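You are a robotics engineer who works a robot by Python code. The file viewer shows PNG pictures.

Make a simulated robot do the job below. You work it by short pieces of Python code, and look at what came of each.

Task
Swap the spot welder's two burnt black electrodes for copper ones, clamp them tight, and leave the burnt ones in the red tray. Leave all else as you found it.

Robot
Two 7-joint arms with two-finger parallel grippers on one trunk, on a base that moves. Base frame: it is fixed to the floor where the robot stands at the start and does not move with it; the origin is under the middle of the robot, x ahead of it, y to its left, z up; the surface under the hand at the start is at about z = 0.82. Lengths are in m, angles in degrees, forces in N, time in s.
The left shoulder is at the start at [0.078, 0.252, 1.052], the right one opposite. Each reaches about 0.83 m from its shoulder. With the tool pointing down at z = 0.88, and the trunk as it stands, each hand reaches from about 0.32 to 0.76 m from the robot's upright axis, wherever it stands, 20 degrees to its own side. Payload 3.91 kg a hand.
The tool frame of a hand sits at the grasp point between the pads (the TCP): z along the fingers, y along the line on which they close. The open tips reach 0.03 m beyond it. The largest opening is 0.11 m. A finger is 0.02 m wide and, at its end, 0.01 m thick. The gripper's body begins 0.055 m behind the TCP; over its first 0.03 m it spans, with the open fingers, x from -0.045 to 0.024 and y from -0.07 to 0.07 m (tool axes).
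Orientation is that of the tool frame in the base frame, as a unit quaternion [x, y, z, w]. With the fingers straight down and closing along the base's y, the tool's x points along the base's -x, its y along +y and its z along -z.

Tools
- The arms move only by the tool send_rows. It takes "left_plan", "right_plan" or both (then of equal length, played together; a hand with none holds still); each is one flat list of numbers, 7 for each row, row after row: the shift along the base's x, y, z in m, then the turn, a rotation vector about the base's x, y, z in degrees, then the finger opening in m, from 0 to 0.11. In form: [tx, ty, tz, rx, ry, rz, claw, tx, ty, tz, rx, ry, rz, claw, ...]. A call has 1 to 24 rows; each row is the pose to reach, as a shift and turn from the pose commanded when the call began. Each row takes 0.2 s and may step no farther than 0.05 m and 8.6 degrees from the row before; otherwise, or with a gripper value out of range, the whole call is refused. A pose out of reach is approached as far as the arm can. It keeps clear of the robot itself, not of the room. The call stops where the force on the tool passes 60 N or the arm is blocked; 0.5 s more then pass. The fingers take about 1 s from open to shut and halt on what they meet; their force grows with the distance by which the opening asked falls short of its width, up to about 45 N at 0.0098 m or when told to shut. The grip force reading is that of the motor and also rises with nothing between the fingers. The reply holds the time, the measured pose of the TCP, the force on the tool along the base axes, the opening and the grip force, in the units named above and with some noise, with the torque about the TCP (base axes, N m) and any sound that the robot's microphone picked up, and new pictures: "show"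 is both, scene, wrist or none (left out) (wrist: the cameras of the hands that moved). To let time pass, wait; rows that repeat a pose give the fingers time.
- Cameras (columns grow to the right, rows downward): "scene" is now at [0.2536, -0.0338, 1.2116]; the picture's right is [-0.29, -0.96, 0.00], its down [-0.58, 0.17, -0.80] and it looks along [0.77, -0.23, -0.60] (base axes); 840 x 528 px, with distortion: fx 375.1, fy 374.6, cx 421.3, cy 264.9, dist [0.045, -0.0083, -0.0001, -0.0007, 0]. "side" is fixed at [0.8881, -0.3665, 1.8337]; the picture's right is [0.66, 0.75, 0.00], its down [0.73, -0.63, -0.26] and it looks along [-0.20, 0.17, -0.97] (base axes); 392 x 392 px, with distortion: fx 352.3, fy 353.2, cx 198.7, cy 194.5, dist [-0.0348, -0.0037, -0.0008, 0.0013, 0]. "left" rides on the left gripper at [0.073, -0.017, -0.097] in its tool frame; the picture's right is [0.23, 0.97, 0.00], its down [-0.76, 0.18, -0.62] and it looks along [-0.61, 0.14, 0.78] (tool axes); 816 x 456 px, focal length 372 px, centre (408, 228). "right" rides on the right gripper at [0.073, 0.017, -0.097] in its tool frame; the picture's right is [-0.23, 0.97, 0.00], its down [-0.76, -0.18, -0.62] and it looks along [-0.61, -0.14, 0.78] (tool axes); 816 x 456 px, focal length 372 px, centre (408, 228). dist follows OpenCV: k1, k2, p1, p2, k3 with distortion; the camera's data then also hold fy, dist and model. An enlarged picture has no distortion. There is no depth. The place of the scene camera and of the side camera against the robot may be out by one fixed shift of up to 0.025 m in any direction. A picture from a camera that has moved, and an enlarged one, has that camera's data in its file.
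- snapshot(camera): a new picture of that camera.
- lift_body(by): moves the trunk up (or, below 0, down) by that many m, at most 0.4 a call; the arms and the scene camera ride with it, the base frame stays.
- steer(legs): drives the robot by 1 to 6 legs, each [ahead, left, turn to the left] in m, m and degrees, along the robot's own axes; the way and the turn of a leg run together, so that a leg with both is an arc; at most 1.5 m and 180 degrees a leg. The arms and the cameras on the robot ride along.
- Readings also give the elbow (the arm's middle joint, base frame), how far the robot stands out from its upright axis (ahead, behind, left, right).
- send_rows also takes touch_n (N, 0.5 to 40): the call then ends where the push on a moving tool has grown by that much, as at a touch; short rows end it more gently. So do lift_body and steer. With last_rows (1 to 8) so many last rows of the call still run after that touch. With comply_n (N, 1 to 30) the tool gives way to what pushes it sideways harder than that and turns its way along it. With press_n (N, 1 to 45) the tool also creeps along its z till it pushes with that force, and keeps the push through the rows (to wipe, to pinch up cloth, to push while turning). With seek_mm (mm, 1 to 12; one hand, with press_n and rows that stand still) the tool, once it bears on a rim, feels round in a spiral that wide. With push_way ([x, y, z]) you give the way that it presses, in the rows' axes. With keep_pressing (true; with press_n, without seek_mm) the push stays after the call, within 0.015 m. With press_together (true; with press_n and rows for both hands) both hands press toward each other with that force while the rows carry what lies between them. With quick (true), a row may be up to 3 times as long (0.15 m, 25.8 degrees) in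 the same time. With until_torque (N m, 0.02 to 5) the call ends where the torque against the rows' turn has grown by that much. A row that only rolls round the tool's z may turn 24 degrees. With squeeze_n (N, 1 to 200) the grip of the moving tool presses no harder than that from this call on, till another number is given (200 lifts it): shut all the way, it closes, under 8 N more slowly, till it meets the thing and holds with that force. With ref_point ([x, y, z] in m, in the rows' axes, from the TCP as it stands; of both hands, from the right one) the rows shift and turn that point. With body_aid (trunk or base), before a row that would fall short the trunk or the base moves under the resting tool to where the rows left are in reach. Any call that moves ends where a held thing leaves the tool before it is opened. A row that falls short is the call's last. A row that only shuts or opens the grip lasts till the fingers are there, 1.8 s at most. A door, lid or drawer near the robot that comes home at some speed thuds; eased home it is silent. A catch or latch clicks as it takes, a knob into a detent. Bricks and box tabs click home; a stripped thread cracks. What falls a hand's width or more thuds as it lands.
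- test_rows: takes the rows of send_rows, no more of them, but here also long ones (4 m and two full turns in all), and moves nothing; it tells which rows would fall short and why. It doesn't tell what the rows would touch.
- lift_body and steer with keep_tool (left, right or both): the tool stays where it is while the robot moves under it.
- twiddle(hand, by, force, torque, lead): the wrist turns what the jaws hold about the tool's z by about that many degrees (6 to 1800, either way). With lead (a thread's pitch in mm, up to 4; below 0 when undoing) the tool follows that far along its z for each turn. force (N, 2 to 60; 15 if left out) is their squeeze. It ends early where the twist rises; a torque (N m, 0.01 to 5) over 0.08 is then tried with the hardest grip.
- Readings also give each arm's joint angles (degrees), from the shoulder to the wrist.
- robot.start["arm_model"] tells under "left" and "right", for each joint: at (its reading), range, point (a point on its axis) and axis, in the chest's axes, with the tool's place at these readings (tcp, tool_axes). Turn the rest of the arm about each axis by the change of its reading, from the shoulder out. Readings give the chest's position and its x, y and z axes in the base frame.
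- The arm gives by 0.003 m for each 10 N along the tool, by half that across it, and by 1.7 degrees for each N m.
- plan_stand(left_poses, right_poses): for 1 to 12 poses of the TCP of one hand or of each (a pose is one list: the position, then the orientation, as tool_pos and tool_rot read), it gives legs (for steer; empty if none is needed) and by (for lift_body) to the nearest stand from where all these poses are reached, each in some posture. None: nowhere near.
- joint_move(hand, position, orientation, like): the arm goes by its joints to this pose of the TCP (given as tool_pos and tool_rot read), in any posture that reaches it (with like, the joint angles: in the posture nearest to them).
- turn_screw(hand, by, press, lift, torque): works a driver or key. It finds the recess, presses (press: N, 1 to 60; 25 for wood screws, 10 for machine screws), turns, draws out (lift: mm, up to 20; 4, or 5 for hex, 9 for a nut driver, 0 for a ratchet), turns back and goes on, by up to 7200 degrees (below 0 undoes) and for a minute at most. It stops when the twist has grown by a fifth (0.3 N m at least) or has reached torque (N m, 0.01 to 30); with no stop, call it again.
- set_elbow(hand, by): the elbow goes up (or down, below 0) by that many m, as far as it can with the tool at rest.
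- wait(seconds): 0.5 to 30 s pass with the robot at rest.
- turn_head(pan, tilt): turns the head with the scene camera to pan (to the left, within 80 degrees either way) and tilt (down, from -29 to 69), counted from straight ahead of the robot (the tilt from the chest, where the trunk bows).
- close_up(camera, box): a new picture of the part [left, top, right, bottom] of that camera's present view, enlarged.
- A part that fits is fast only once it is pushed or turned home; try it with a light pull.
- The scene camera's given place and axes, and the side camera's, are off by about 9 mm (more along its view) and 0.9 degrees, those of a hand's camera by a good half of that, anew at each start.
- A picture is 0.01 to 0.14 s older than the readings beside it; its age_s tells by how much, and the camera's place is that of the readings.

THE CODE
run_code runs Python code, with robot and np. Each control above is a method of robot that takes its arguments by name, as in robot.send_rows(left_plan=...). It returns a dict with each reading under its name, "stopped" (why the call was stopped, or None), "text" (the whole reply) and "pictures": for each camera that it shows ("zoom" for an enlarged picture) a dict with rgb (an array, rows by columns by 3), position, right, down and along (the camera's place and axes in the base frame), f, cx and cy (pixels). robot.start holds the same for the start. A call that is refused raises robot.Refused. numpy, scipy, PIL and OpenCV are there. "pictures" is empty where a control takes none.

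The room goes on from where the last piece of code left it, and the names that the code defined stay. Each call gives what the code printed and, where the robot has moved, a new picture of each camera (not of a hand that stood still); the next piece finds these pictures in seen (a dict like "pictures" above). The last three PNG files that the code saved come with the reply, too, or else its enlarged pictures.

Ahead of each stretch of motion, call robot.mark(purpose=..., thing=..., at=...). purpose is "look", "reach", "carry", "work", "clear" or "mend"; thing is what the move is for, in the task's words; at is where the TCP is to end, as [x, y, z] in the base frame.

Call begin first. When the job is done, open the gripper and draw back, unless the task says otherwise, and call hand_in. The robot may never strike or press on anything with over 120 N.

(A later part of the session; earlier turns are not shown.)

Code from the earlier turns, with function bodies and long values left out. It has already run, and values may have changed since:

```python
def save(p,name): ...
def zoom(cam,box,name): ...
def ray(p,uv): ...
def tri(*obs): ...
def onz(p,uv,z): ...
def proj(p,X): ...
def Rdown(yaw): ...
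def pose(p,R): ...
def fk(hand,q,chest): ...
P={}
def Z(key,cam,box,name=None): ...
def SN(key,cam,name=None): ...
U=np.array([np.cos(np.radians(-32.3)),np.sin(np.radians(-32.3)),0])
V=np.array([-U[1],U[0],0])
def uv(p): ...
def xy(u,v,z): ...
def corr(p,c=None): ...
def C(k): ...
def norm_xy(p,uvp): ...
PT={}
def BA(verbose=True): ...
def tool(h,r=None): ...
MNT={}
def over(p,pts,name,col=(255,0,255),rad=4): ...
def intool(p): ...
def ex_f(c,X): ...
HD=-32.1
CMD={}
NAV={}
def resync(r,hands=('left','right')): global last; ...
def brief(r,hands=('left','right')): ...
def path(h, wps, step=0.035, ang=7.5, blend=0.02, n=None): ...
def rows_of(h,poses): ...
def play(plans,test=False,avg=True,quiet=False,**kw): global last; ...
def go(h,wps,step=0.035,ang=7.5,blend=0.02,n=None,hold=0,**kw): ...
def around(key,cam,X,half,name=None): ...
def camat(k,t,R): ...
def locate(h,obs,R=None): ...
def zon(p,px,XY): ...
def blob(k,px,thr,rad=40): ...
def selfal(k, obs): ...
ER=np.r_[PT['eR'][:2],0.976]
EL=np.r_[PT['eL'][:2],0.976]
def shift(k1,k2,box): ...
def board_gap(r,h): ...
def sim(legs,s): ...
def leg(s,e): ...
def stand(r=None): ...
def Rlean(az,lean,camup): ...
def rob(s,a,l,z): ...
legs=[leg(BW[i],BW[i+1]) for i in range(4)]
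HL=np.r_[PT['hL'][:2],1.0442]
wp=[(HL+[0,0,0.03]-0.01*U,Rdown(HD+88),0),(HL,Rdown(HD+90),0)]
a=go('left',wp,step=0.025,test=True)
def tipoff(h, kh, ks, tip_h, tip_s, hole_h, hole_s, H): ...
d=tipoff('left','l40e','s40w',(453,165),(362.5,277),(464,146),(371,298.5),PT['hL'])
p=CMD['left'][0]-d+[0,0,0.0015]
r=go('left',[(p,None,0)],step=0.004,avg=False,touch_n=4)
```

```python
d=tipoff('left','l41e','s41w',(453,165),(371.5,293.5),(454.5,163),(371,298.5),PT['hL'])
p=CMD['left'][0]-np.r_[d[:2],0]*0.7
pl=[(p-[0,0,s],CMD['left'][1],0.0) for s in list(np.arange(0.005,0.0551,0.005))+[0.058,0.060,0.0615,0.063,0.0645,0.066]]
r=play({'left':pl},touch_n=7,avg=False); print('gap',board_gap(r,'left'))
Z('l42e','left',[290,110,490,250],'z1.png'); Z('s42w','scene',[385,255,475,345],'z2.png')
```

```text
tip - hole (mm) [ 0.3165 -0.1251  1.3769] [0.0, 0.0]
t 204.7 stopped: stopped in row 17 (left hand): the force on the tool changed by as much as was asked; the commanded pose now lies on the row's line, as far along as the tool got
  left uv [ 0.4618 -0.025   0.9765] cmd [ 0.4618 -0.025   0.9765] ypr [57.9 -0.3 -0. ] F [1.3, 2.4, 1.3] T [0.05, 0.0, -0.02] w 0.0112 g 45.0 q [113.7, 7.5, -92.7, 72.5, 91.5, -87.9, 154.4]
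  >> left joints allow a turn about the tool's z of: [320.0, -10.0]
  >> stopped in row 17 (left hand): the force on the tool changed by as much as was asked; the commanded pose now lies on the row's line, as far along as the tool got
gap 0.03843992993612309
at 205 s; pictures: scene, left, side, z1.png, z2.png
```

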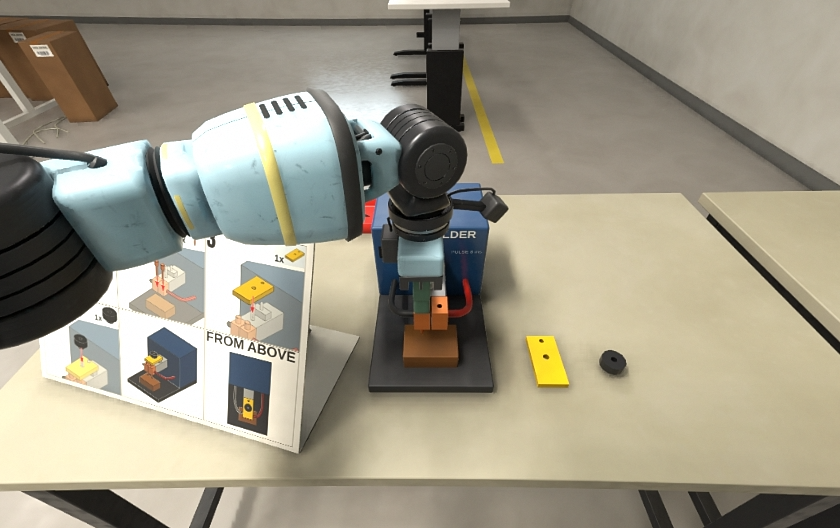

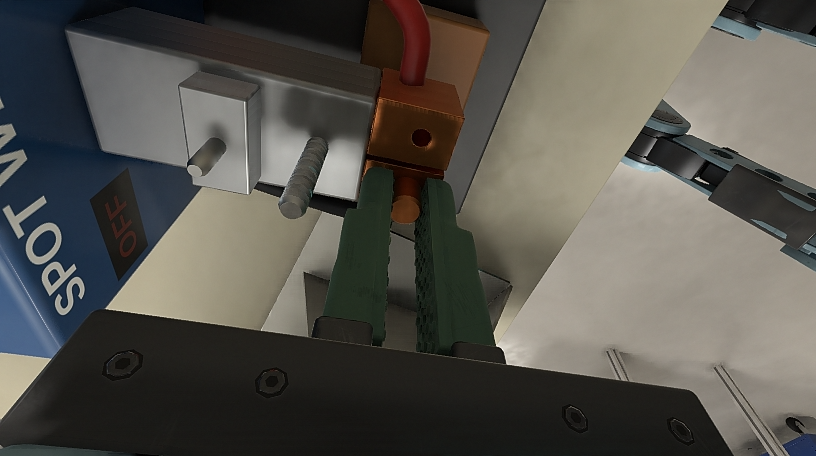

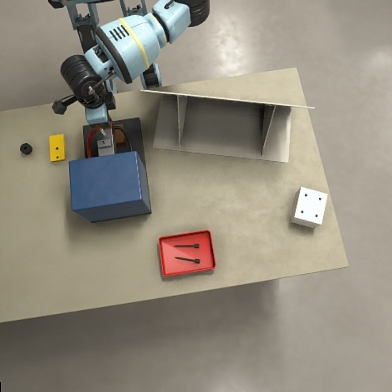

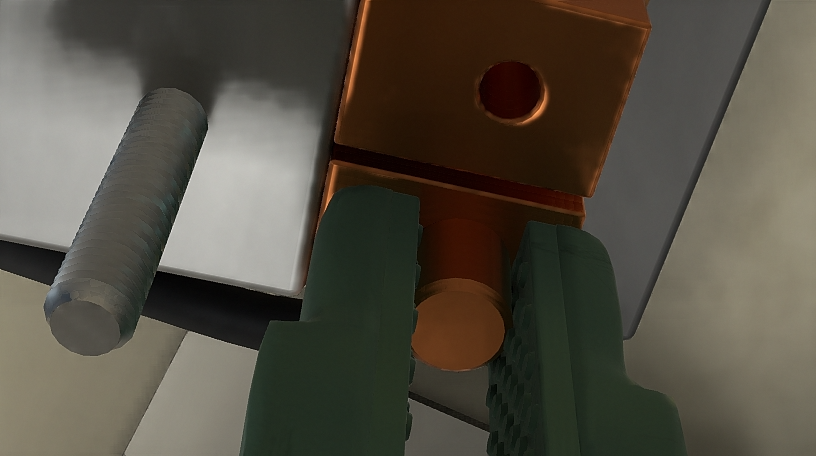

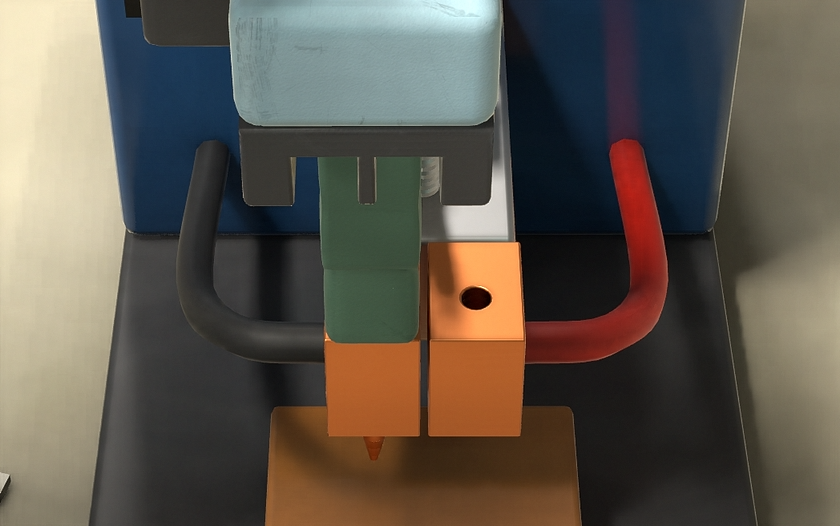

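```python
p=CMD['left'][0].copy(); PARKL=xy(0.28,0.21,1.13)
robot.mark(purpose='clear',thing='left copper electrode',at=PARKL.tolist())
r=go('left',[(None,None,0.021)],quiet=True)
r=go('left',[(p+[0,0,0.085],None,0.021),(xy(0.36,0.05,1.12),Rdown(HD+55),0.021),(PARKL,Rdown(HD+20),0.021)],blend=0.025)
Z('s43w','scene',[385,255,475,345],'z0.png')
CMD['right']=[0.5*(tool('right')[0]+CMD['right'][0]),tool('right')[1]];NAV['right']=2
PT['hR']=xy(0.4633,-0.0489,0.943)
HR=np.r_[PT['hR'][:2],1.043]
wp=[(HR+[0,0,0.035]-0.02*V,Rdown(HD-90),0),(HR,Rdown(HD-90),0)]
a=go('right',wp,step=0.03,test=True)
if 'every row is in reach' in a['text']:
    robot.mark(purpose='carry',thing='copper electrode, into the right holder',at=ER.tolist())
    r=go('right',wp,step=0.03)
    Z('r44e','right',[330,50,530,210],'z1.png'); Z('s44w','scene',[385,255,475,345],'z2.png')
```

```text
t 208.3 stopped: None
  left uv [0.2799 0.2087 1.1303] cmd [0.28   0.2096 1.1301] ypr [-12.2   0.5  -0.3] F [0.2, 0.2, 0.1] T [0.01, -0.03, 0.0] w 0.0213 g 0.1 q [126.5, 56.3, -76.3, 126.0, 111.8, -104.9, 93.0]
  >> left joints allow a turn about the tool's z of: [270.0, -80.0]
15 rows: every row is in reach
t 211.7 stopped: None
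  right uv [ 0.4649 -0.0475  1.043 ] cmd [ 0.4638 -0.0484  1.043 ] ypr [-121.8   -0.2    0.3] F [0.2, 0.5, -0.2] T [-0.02, 0.0, 0.02] w 0.0113 g 45.2 q [121.3, 10.5, -92.7, 74.5, -82.0, 91.2, -25.7]
  >> right joints allow a turn about the tool's z of: [200.0, -140.0]
at 212 s; pictures: scene, right, left, side, z0.png, z1.png, z2.png
```

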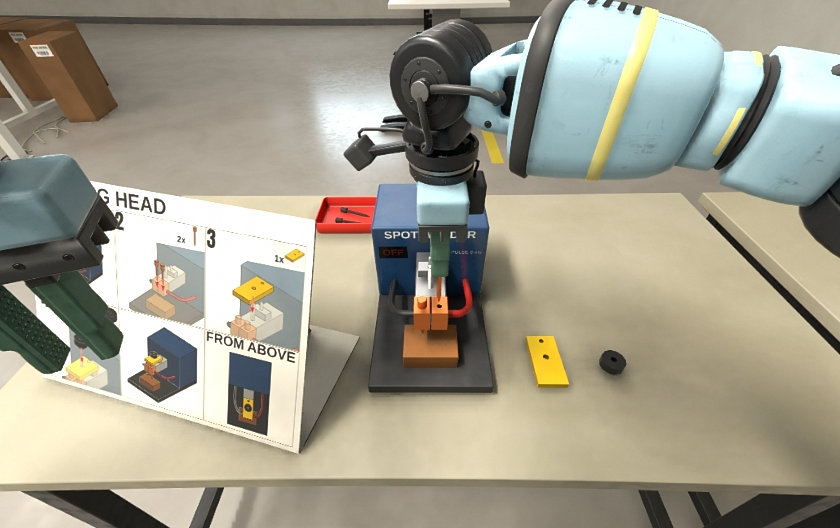

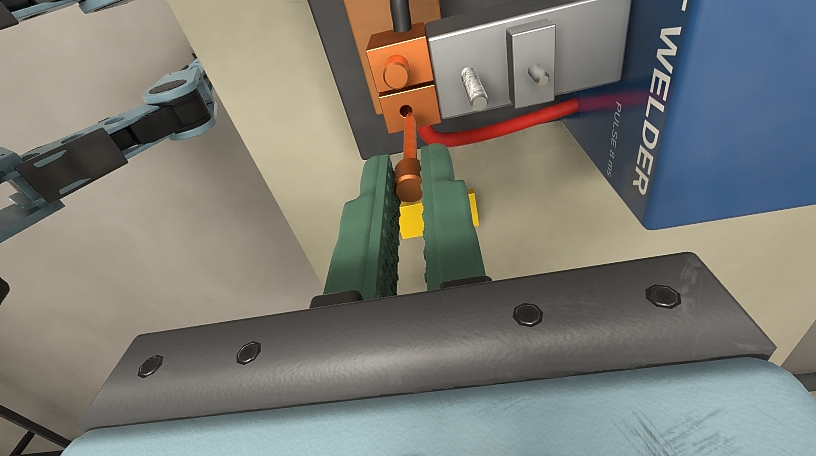

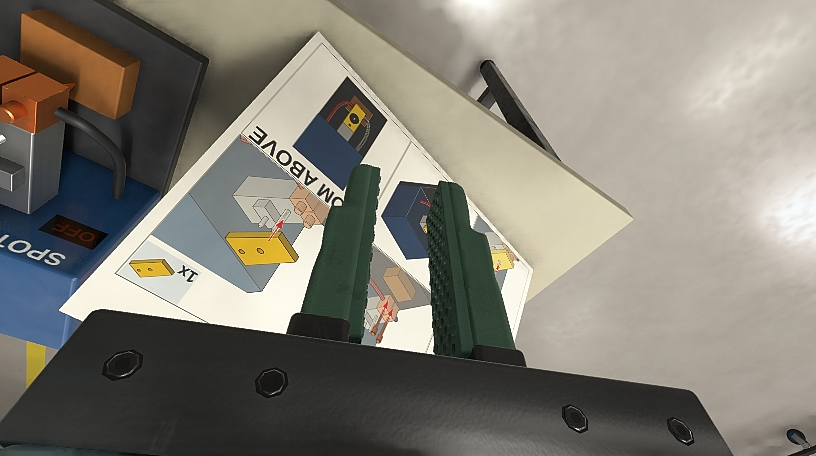

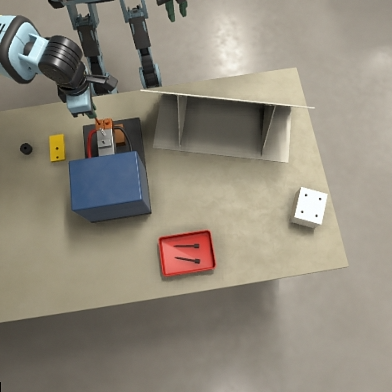

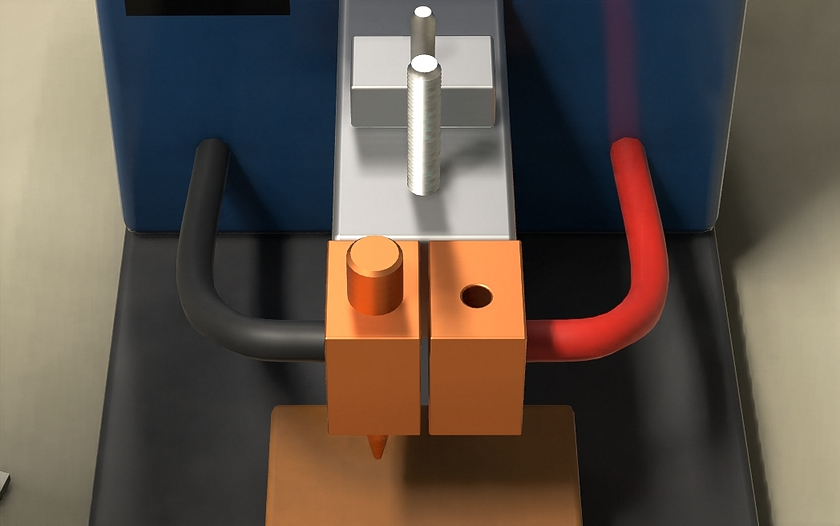

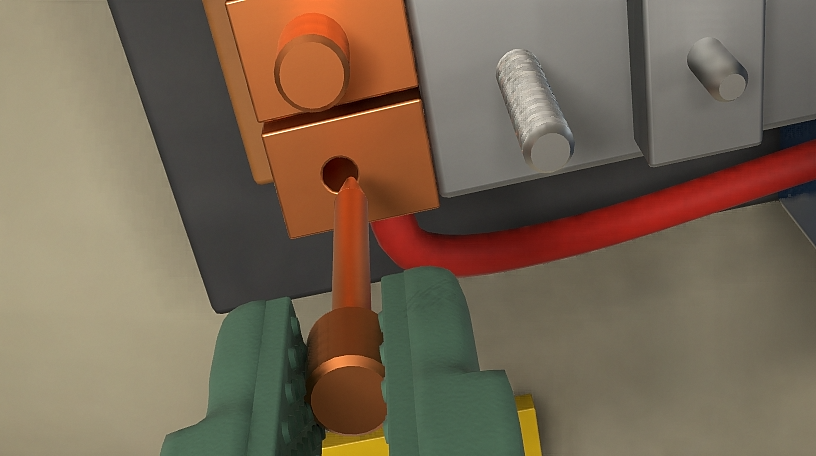

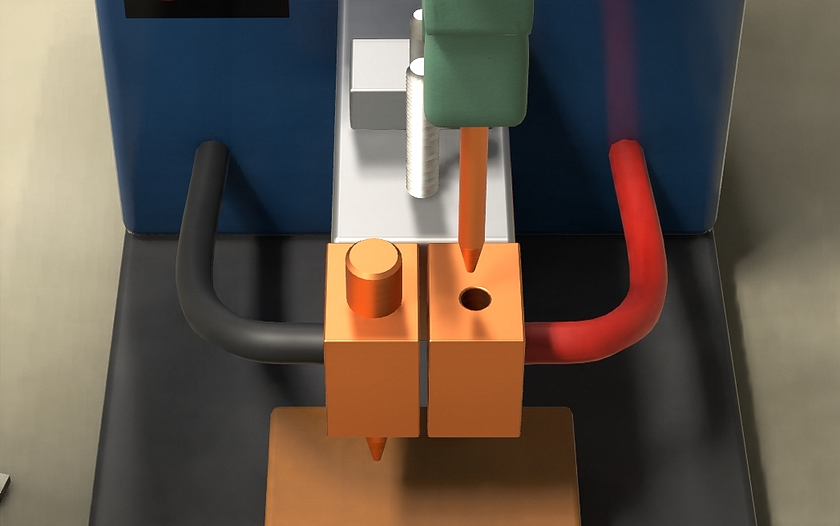

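```python
d=tipoff('right','r44e','s44w',(351,180),(471,270),(339.5,174),(475,298.5),PT['hR'])
p=CMD['right'][0]-d+[0,0,0.0015]
r=go('right',[(p,None,0)],step=0.004,avg=False,touch_n=4)
Z('r45e','right',[330,50,530,210],'z1.png'); Z('s45w','scene',[385,255,475,345],'z2.png')
```

```text
tip - hole (mm) [2.5246 1.0511 6.9548] [0.0, 0.0]
t 212.6 stopped: None
  right uv [ 0.4617 -0.0491  1.0369] cmd [ 0.4613 -0.0495  1.0375] ypr [-121.9   -0.2    0.3] F [0.1, 0.3, -0.7] T [-0.01, -0.03, 0.0] w 0.0113 g 45.1 q [121.7, 11.0, -94.1, 75.7, -81.3, 89.9, -25.1]
  >> right joints allow a turn about the tool's z of: [200.0, -140.0]
at 213 s; pictures: scene, right, side, z1.png, z2.png
```

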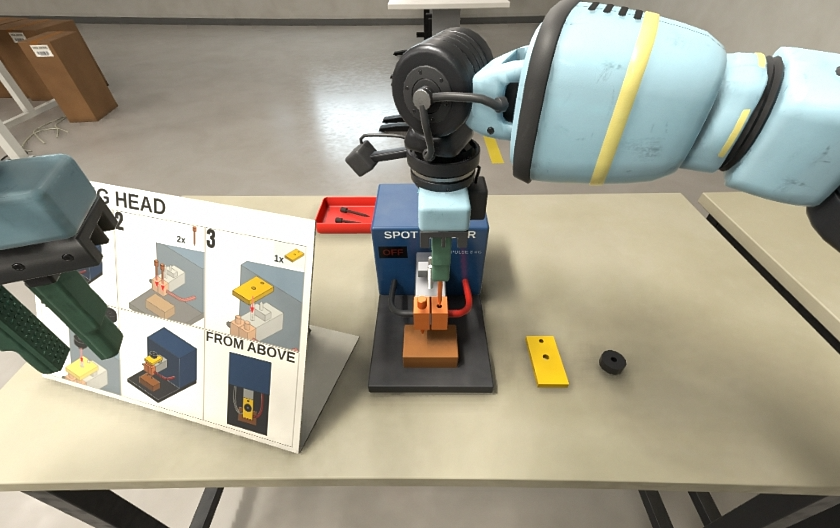

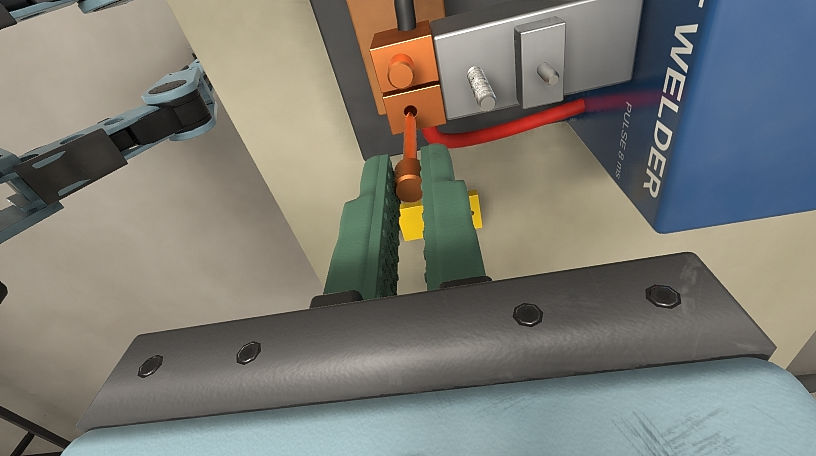

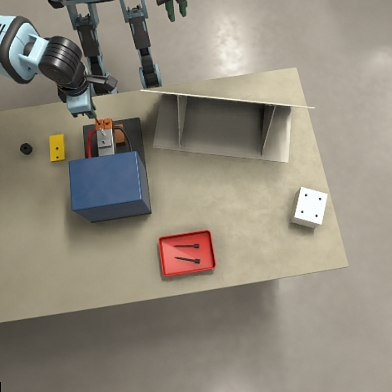

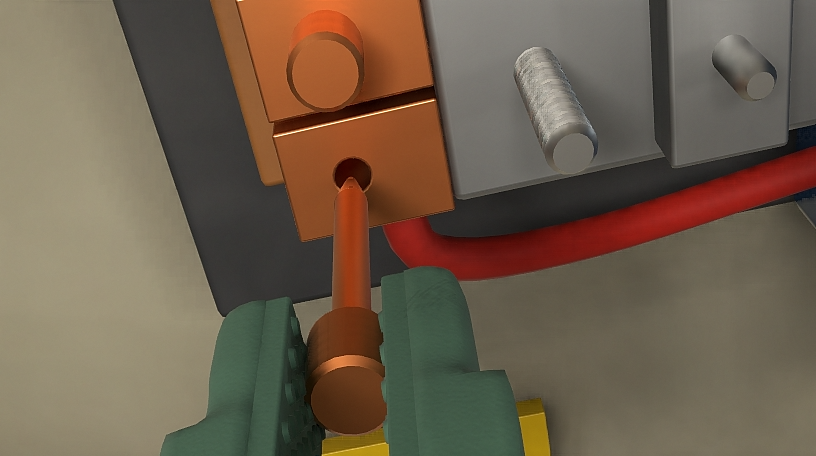

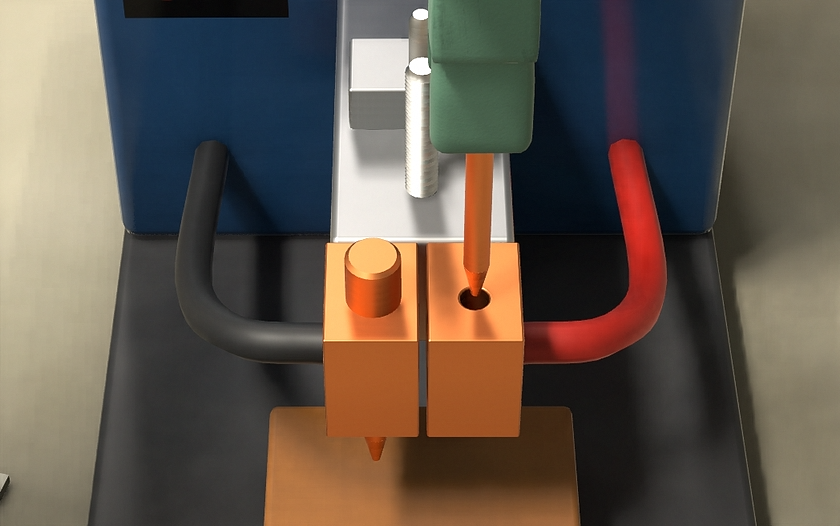

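```python
d=tipoff('right','r45e','s45w',(351,180),(475.5,294),(352.5,176),(474,298.5),PT['hR'])
p=CMD['right'][0]-np.r_[d[:2],0]*0.7
pl=[(p-[0,0,s],CMD['right'][1],0.0) for s in list(np.arange(0.005,0.0551,0.005))+[0.058,0.060,0.0615,0.063,0.0645,0.066]]
r=play({'right':pl},touch_n=7,avg=False)
Z('r46e','right',[330,110,530,250],'z1.png'); Z('s46w','scene',[385,255,475,345],'z2.png'); Z('s46p','scene',[515,325,635,395],'z3.png')
```

```text
tip - hole (mm) [-0.2548 -0.1725  1.7318] [0.0002, 0.0002]
t 216.7 stopped: stopped in row 17 (right hand): the force on the tool changed by as much as was asked; the commanded pose now lies on the row's line, as far along as the tool got
  right uv [ 0.4614 -0.0493  0.9755] cmd [ 0.4614 -0.0493  0.9755] ypr [-121.8    0.1    0.6] F [-0.2, -0.6, 1.1] T [0.02, -0.02, 0.0] w 0.0113 g 45.1 q [116.3, 11.3, -96.8, 76.9, -85.8, 84.6, -24.3]
  >> right joints allow a turn about the tool's z of: [200.0, -140.0]
  >> stopped in row 17 (right hand): the force on the tool changed by as much as was asked; the commanded pose now lies on the row's line, as far along as the tool got
at 217 s; pictures: scene, right, side, z1.png, z2.png, z3.png
```

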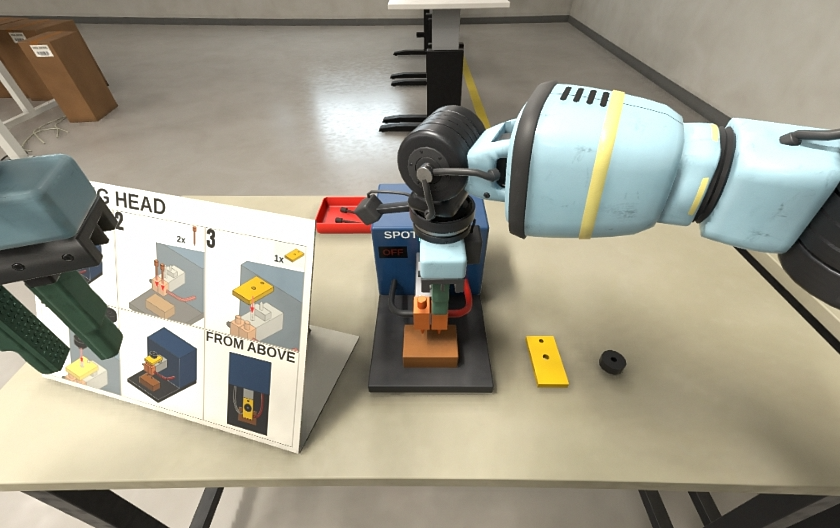

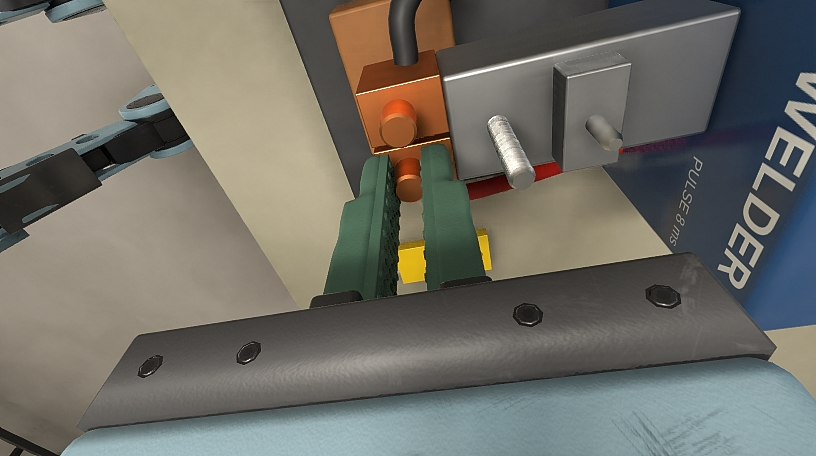

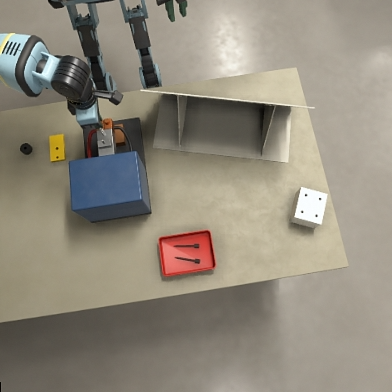

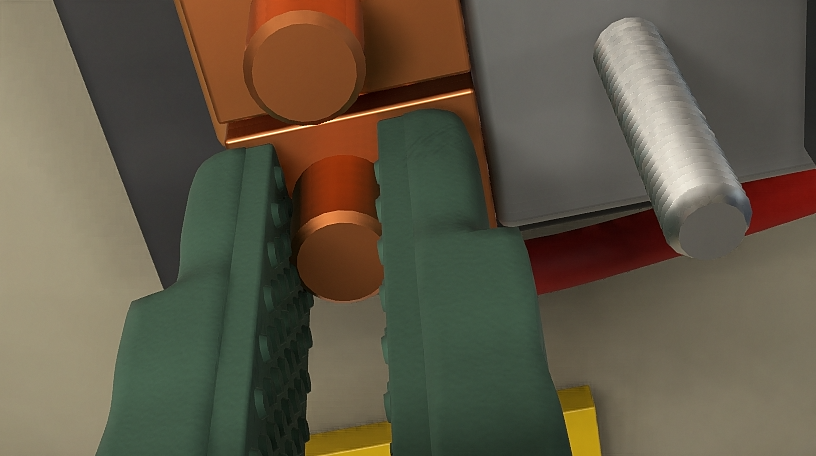

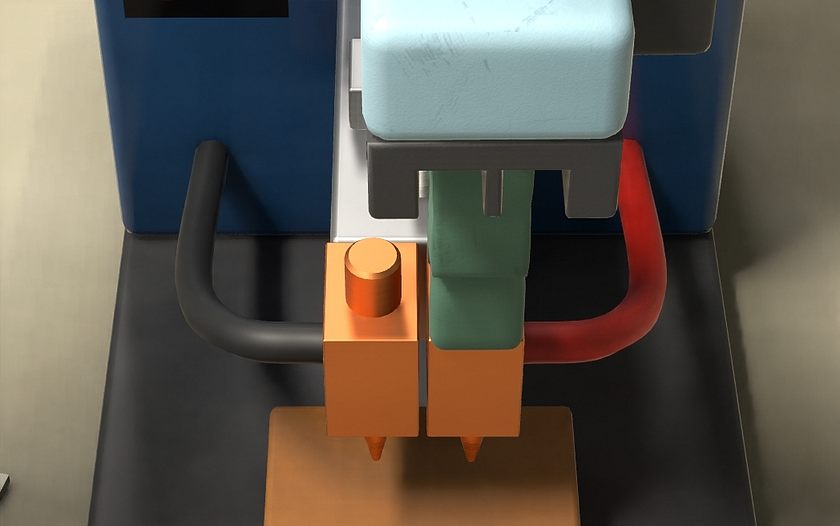

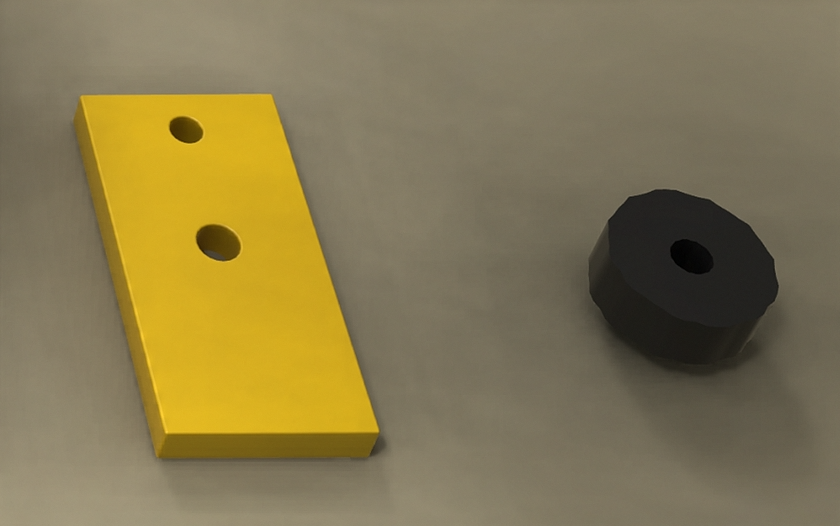

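```python
c=C('s46p')
for px in ((218.5,242.5),(186,129.5),(81,96),(271,94),(166,433),(379,432)): print(uv(onz(c,px,0.828)))
print('nut',uv(onz(c,(692,256.5),0.841)))
p=CMD['right'][0].copy()
robot.mark(purpose='clear',thing='right copper electrode',at=(p+[0,0,0.05]).tolist())
r=go('right',[(None,None,0.021)],quiet=True)
PG=xy(0.4590,-0.2152,0.850)
robot.mark(purpose='reach',thing='yellow clamp plate',at=PG.tolist())
r=go('right',[(p+[0,0,0.052],None,0.021),(xy(0.45,-0.18,1.01),Rdown(HD-40),0.045),(PG+[0,0,0.05],Rdown(HD),0.056),(PG+[0,0,0.005],Rdown(HD),0.056)],step=0.03,blend=0.02)
SN('right47','right'); Z('r47p','right',[285,60,535,310],'z1.png'); Z('s47w','scene',[385,255,475,345],'z2.png')
```

```text
[ 0.462  -0.2141  0.828 ]
[ 0.4921 -0.2136  0.828 ]
[ 0.5013 -0.1917  0.828 ]
[ 0.5022 -0.2351  0.828 ]
[ 0.4158 -0.1929  0.828 ]
[ 0.4165 -0.2364  0.828 ]
nut [ 0.4504 -0.3077  0.841 ]
t 220.8 stopped: None
  right uv [ 0.4585 -0.2163  0.8549] cmd [ 0.4588 -0.2156  0.855 ] ypr [-32.3  -0.2  -0.3] F [0.2, 0.2, -0.2] T [0.01, 0.01, 0.03] w 0.0564 g 0.0 q [104.3, 34.2, -99.8, 87.6, -97.0, 75.2, -124.2]
  >> right joints allow a turn about the tool's z of: [300.0, -40.0]
at 221 s; pictures: scene, right, side, z1.png, z2.png
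```

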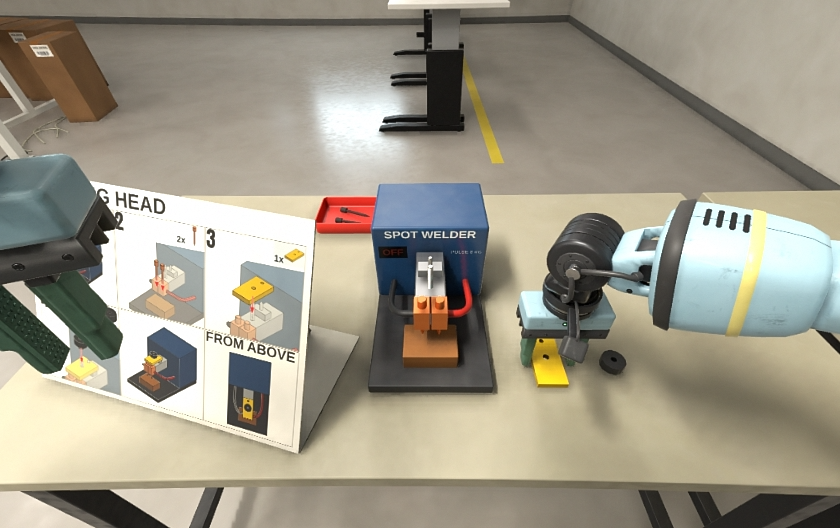

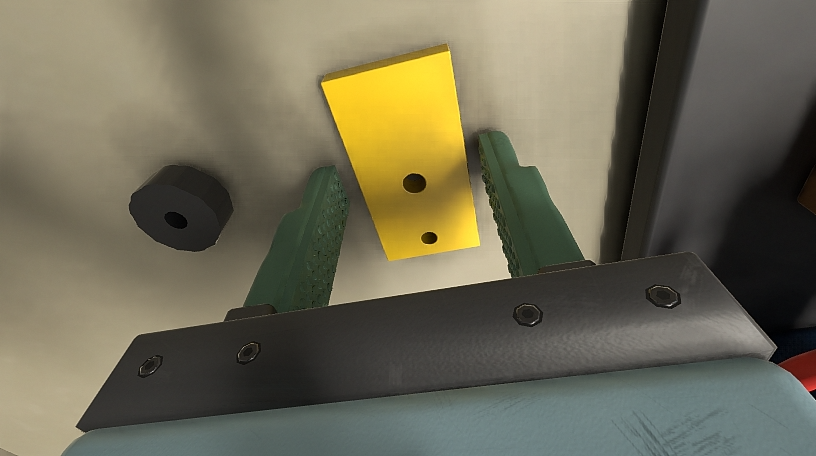

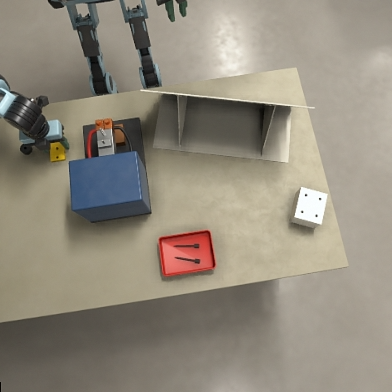

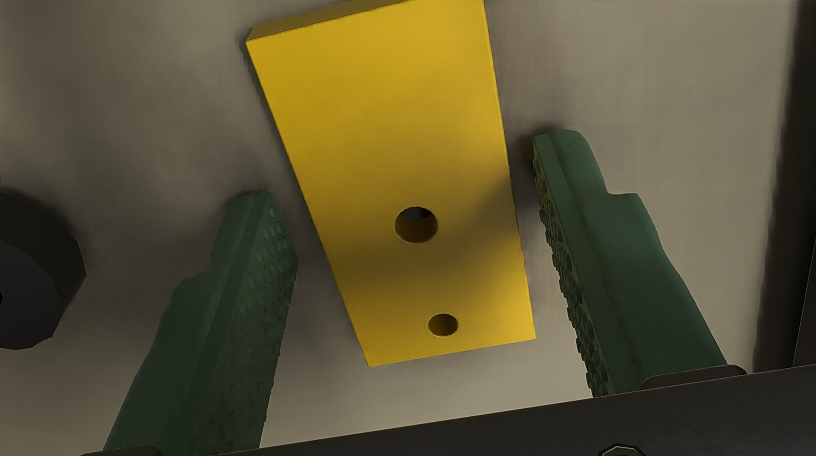

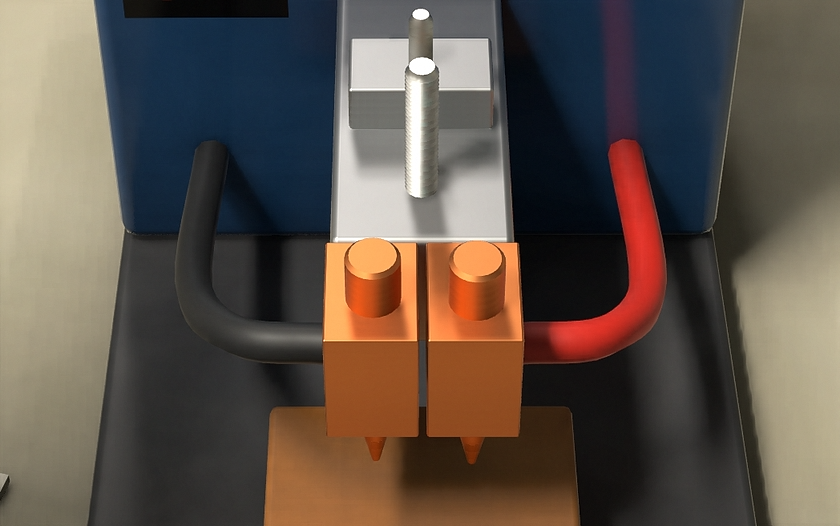

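```python
c=camat('r47p',*CMD['right']); h1=onz(c,(416,225),0.828); h2=onz(c,(443.5,325),0.828); print(uv(h1),uv(h2),np.linalg.norm(onz(c,(246,41),0.828)-onz(c,(370,366),0.828)))
NUTP=onz(camat('right47',*CMD['right']),(175.5,220),0.841); print('nut',uv(NUTP))
g=h1-0.0018*U; g[2]=0.8495
r=go('right',[(g,None,0.051)],step=0.002,touch_n=2.5,avg=False)
r=go('right',[(None,None,0.0)],avg=False)
Z('r48p','right',[285,60,535,310],'z0.png')
p=CMD['right'][0].copy()
PO=np.r_[PT['stud'][:2],1.0205]-0.0018*U
robot.mark(purpose='carry',thing='yellow clamp plate, onto stud and pin',at=(PO-[0,0,0.032]).tolist())
wp=[(p+[0,0,0.06],None,0),(xy(0.475,-0.185,1.01),None,0),(PO+[0,0,0.018]-0.03*V,Rdown(HD),0),(PO,Rdown(HD),0)]
r=go('right',wp,step=0.025,blend=0.025)
Z('r49p','right',[285,60,535,310],'z1.png'); Z('s49w','scene',[385,235,475,325],'z2.png'); SN('right49','right')
```

```text
[ 0.4626 -0.2151  0.828 ] [ 0.4929 -0.2145  0.828 ] 0.08634088807149072
nut [ 0.4507 -0.3093  0.841 ]
t 222.2 stopped: stopped in row 3 (right hand): the force on the tool changed by as much as was asked; the commanded pose now lies on the row's line, as far along as the tool got
  right uv [ 0.461  -0.2147  0.8495] cmd [ 0.461  -0.2147  0.8495] ypr [-32.3  -0.3  -0.2] F [0.6, 0.4, 1.1] T [-0.02, -0.01, 0.0] w 0.0505 g 0.6 q [103.9, 33.6, -99.8, 86.6, -97.1, 74.8, -124.6]
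  >> right joints allow a turn about the tool's z of: [300.0, -40.0]
  >> stopped in row 3 (right hand): the force on the tool changed by as much as was asked; the commanded pose now lies on the row's line, as far along as the tool got
t 223.3 stopped: None
  right uv [ 0.461  -0.2147  0.8495] cmd [ 0.461  -0.2147  0.8495] ypr [-32.3  -0.3  -0.2] F [0.7, 0.5, 0.5] T [0.01, 0.01, -0.02] w 0.0429 g 44.9 q [103.9, 33.7, -99.8, 86.6, -97.1, 74.8, -124.6]
  >> right joints allow a turn about the tool's z of: [300.0, -40.0]
t 226.4 stopped: None
  right uv [ 0.4987 -0.0377  1.0205] cmd [ 0.498  -0.0372  1.0205] ypr [-32.4   0.   -0.3] F [0.2, 0.0, -0.6] T [0.0, 0.02, 0.0] w 0.0429 g 44.7 q [117.6, 5.2, -91.6, 62.0, -85.4, 91.4, -122.3]
  >> right joints allow a turn about the tool's z of: [300.0, -50.0]
at 226 s; pictures: scene, right, side, z0.png, z1.png, z2.png
```

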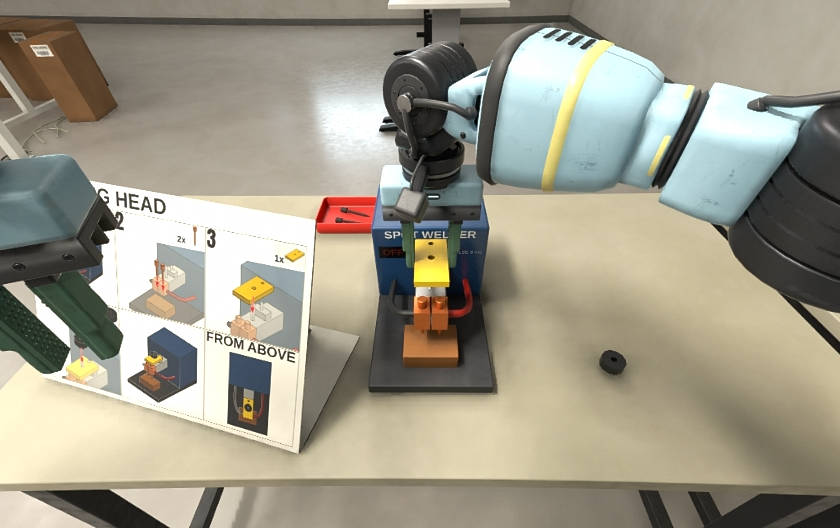

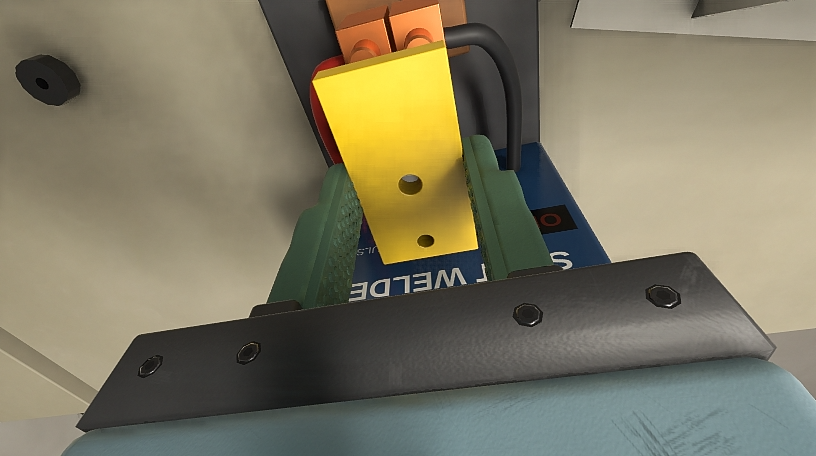

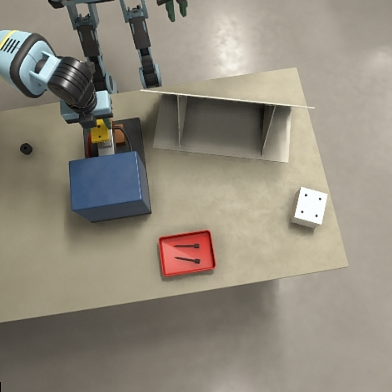

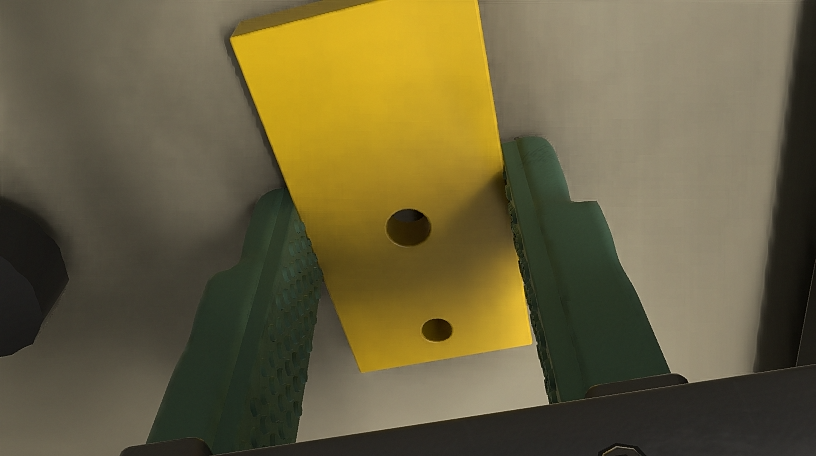

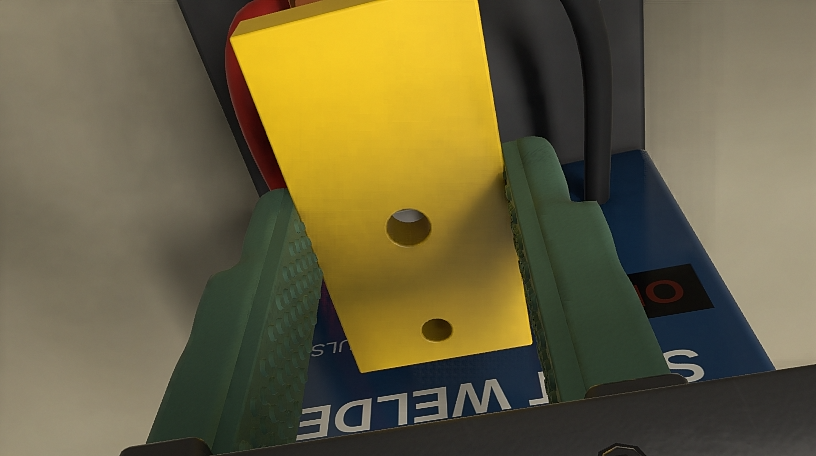

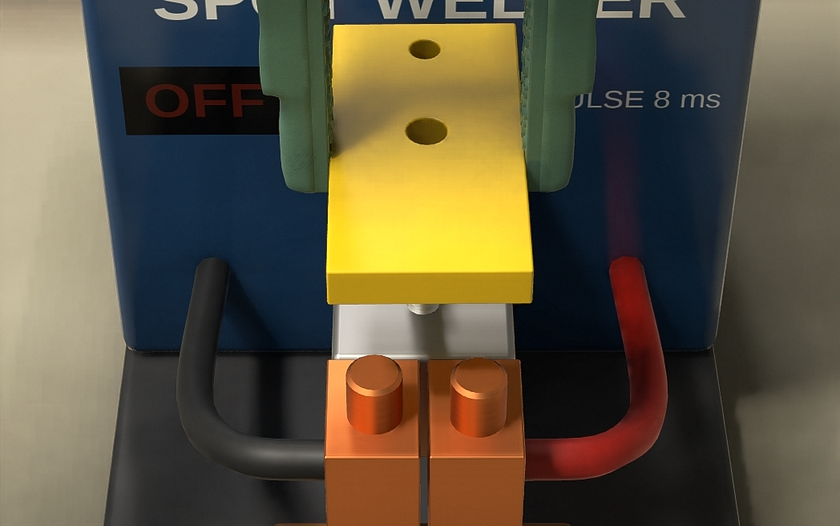

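```python
Z('r49f','right',[320,0,470,90],'z1.png'); Z('r49h','right',[380,155,440,215],'z2.png'); Z('r49o','right',[500,10,640,245],'z3.png')
print(shift('r14p','r49p',(625,255,720,325)),shift('r14p','r49p',(570,130,680,215)))
```

```text
((4, -3), 0.921) ((4, -2), 0.977)
at 226 s; pictures: z1.png, z2.png, z3.png
```

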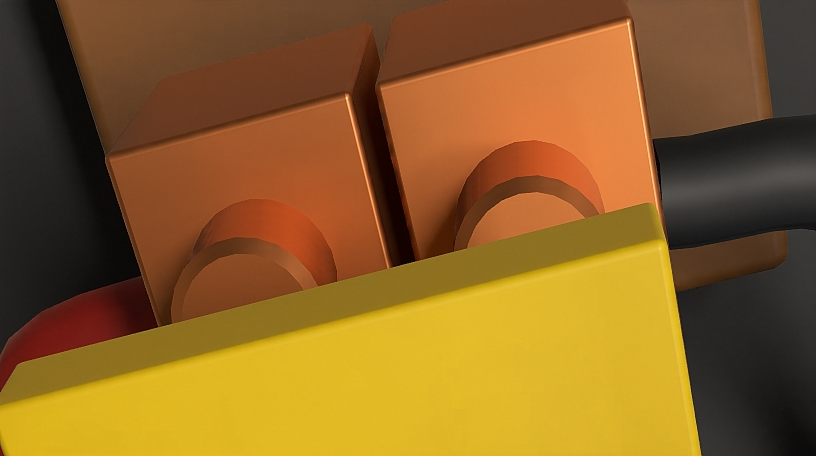

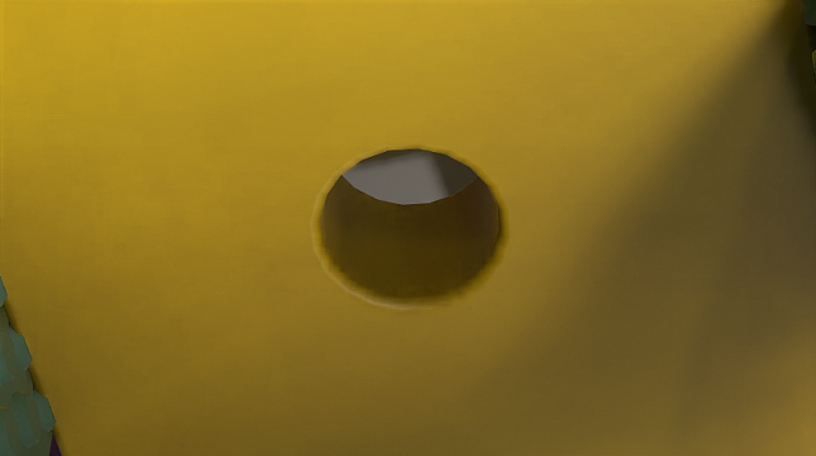

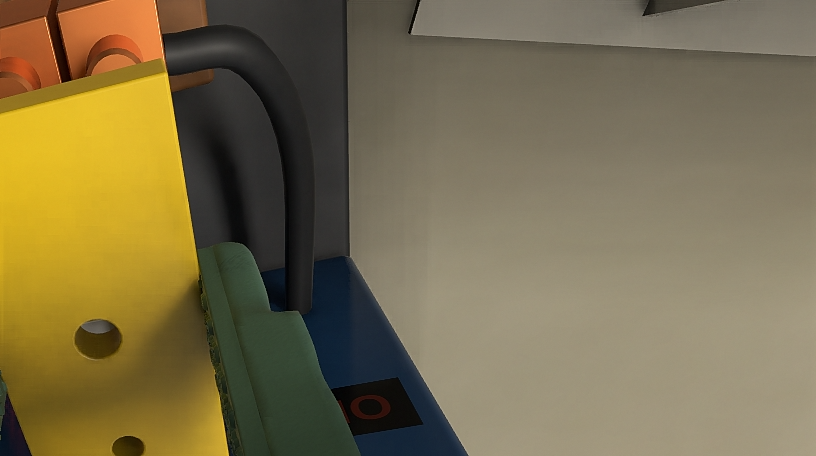

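```python
t=locate('right',{'r49f':dict(RtR=(106,158),RtL=(350,93),LtR=(376,84),LtL=(631,15)),'r49o':dict(bb=(410,34),o4=(399,377),o1=(423,426))},R=tool('right')[1])
ch_=camat('r49p',t,tool('right')[1])
cs=selfal('s49w',dict(LtL=(325,457),RtR=(526,457),LtB=(328,359),RtB=(521,359),o1=(119,67),o4=(126,135)))
for a,b,n in (((409,227.5),(426.5,131),'stud'),((437,329.5),(424.5,49),'pin'),((230,38),(534,272),'pFR'),((361,372),(517,24),'pBR'),((532,344),(333,25),'pBL')):
    X,e=tri((ch_,a),(cs,b)); print(n,uv(X-PT[n])*1e3,e,X[2])
```

```text
located [ 0.4996 -0.0367  1.0196] minus cmd (mm) [ 1.5632  0.4964 -0.9329] res [-0.8  0.3 -0.5 -1.2 -0.4  0.5  0.2  1.5  1.2  0.9  0.5  0.2  0.6 -2.3  0.5 -0.1 -0.3]
shift [ 1.9324 -1.946  -1.2332] [-0.9  0.1 -0.5  0.1  2.4  2.  -2.2 -0.5  0.9 -0.2  0.6 -1.9  1.  -1.  -0.6]
stud [ 1.0845 -0.4956 14.2944] [0.0, 0.0] 0.9980653650500121
pin [ 0.0993 -0.3399 25.0171] [0.0001, 0.0001] 0.9986524804257444
pFR [ 0.8813 -1.0515 31.1201] [0.0001, 0.0001] 0.9978697851359749
pBR [ 1.2518 -0.6273 29.8915] [0.0001, 0.0001] 0.9972321830103359
pBL [ 0.9432 -0.302  30.0626] [0.0002, 0.0002] 0.9971288921542415
at 226 s; pictures: none, as the robot has not moved
```

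```python
p=CMD['right'][0]-0.0008*U+0.0005*V
pl=[(p-[0,0,s],CMD['right'][1],0.0) for s in [0.003,0.005,0.007,0.009,0.012,0.015,0.017,0.019,0.022,0.025,0.028,0.030,0.0315,0.033,0.0345,0.036]]
r=play({'right':pl},touch_n=5,avg=False)
Z('r50p','right',[285,60,535,310],'z1.png'); Z('s50w','scene',[385,245,475,335],'z2.png')
```

```text
t 230.2 stopped: stopped in row 16 (right hand): the force on the tool changed by as much as was asked; the commanded pose now lies on the row's line, as far along as the tool got
  right uv [ 0.498  -0.0374  0.9901] cmd [ 0.498  -0.0374  0.9901] ypr [-32.4   0.3  -0.1] F [0.5, -0.2, 1.2] T [-0.01, -0.09, -0.02] w 0.0429 g 45.0 q [114.9, 5.2, -92.7, 62.3, -86.9, 89.0, -122.1]
  >> right joints allow a turn about the tool's z of: [290.0, -50.0]
  >> stopped in row 16 (right hand): the force on the tool changed by as much as was asked; the commanded pose now lies on the row's line, as far along as the tool got
at 230 s; pictures: scene, right, side, z1.png, z2.png
```

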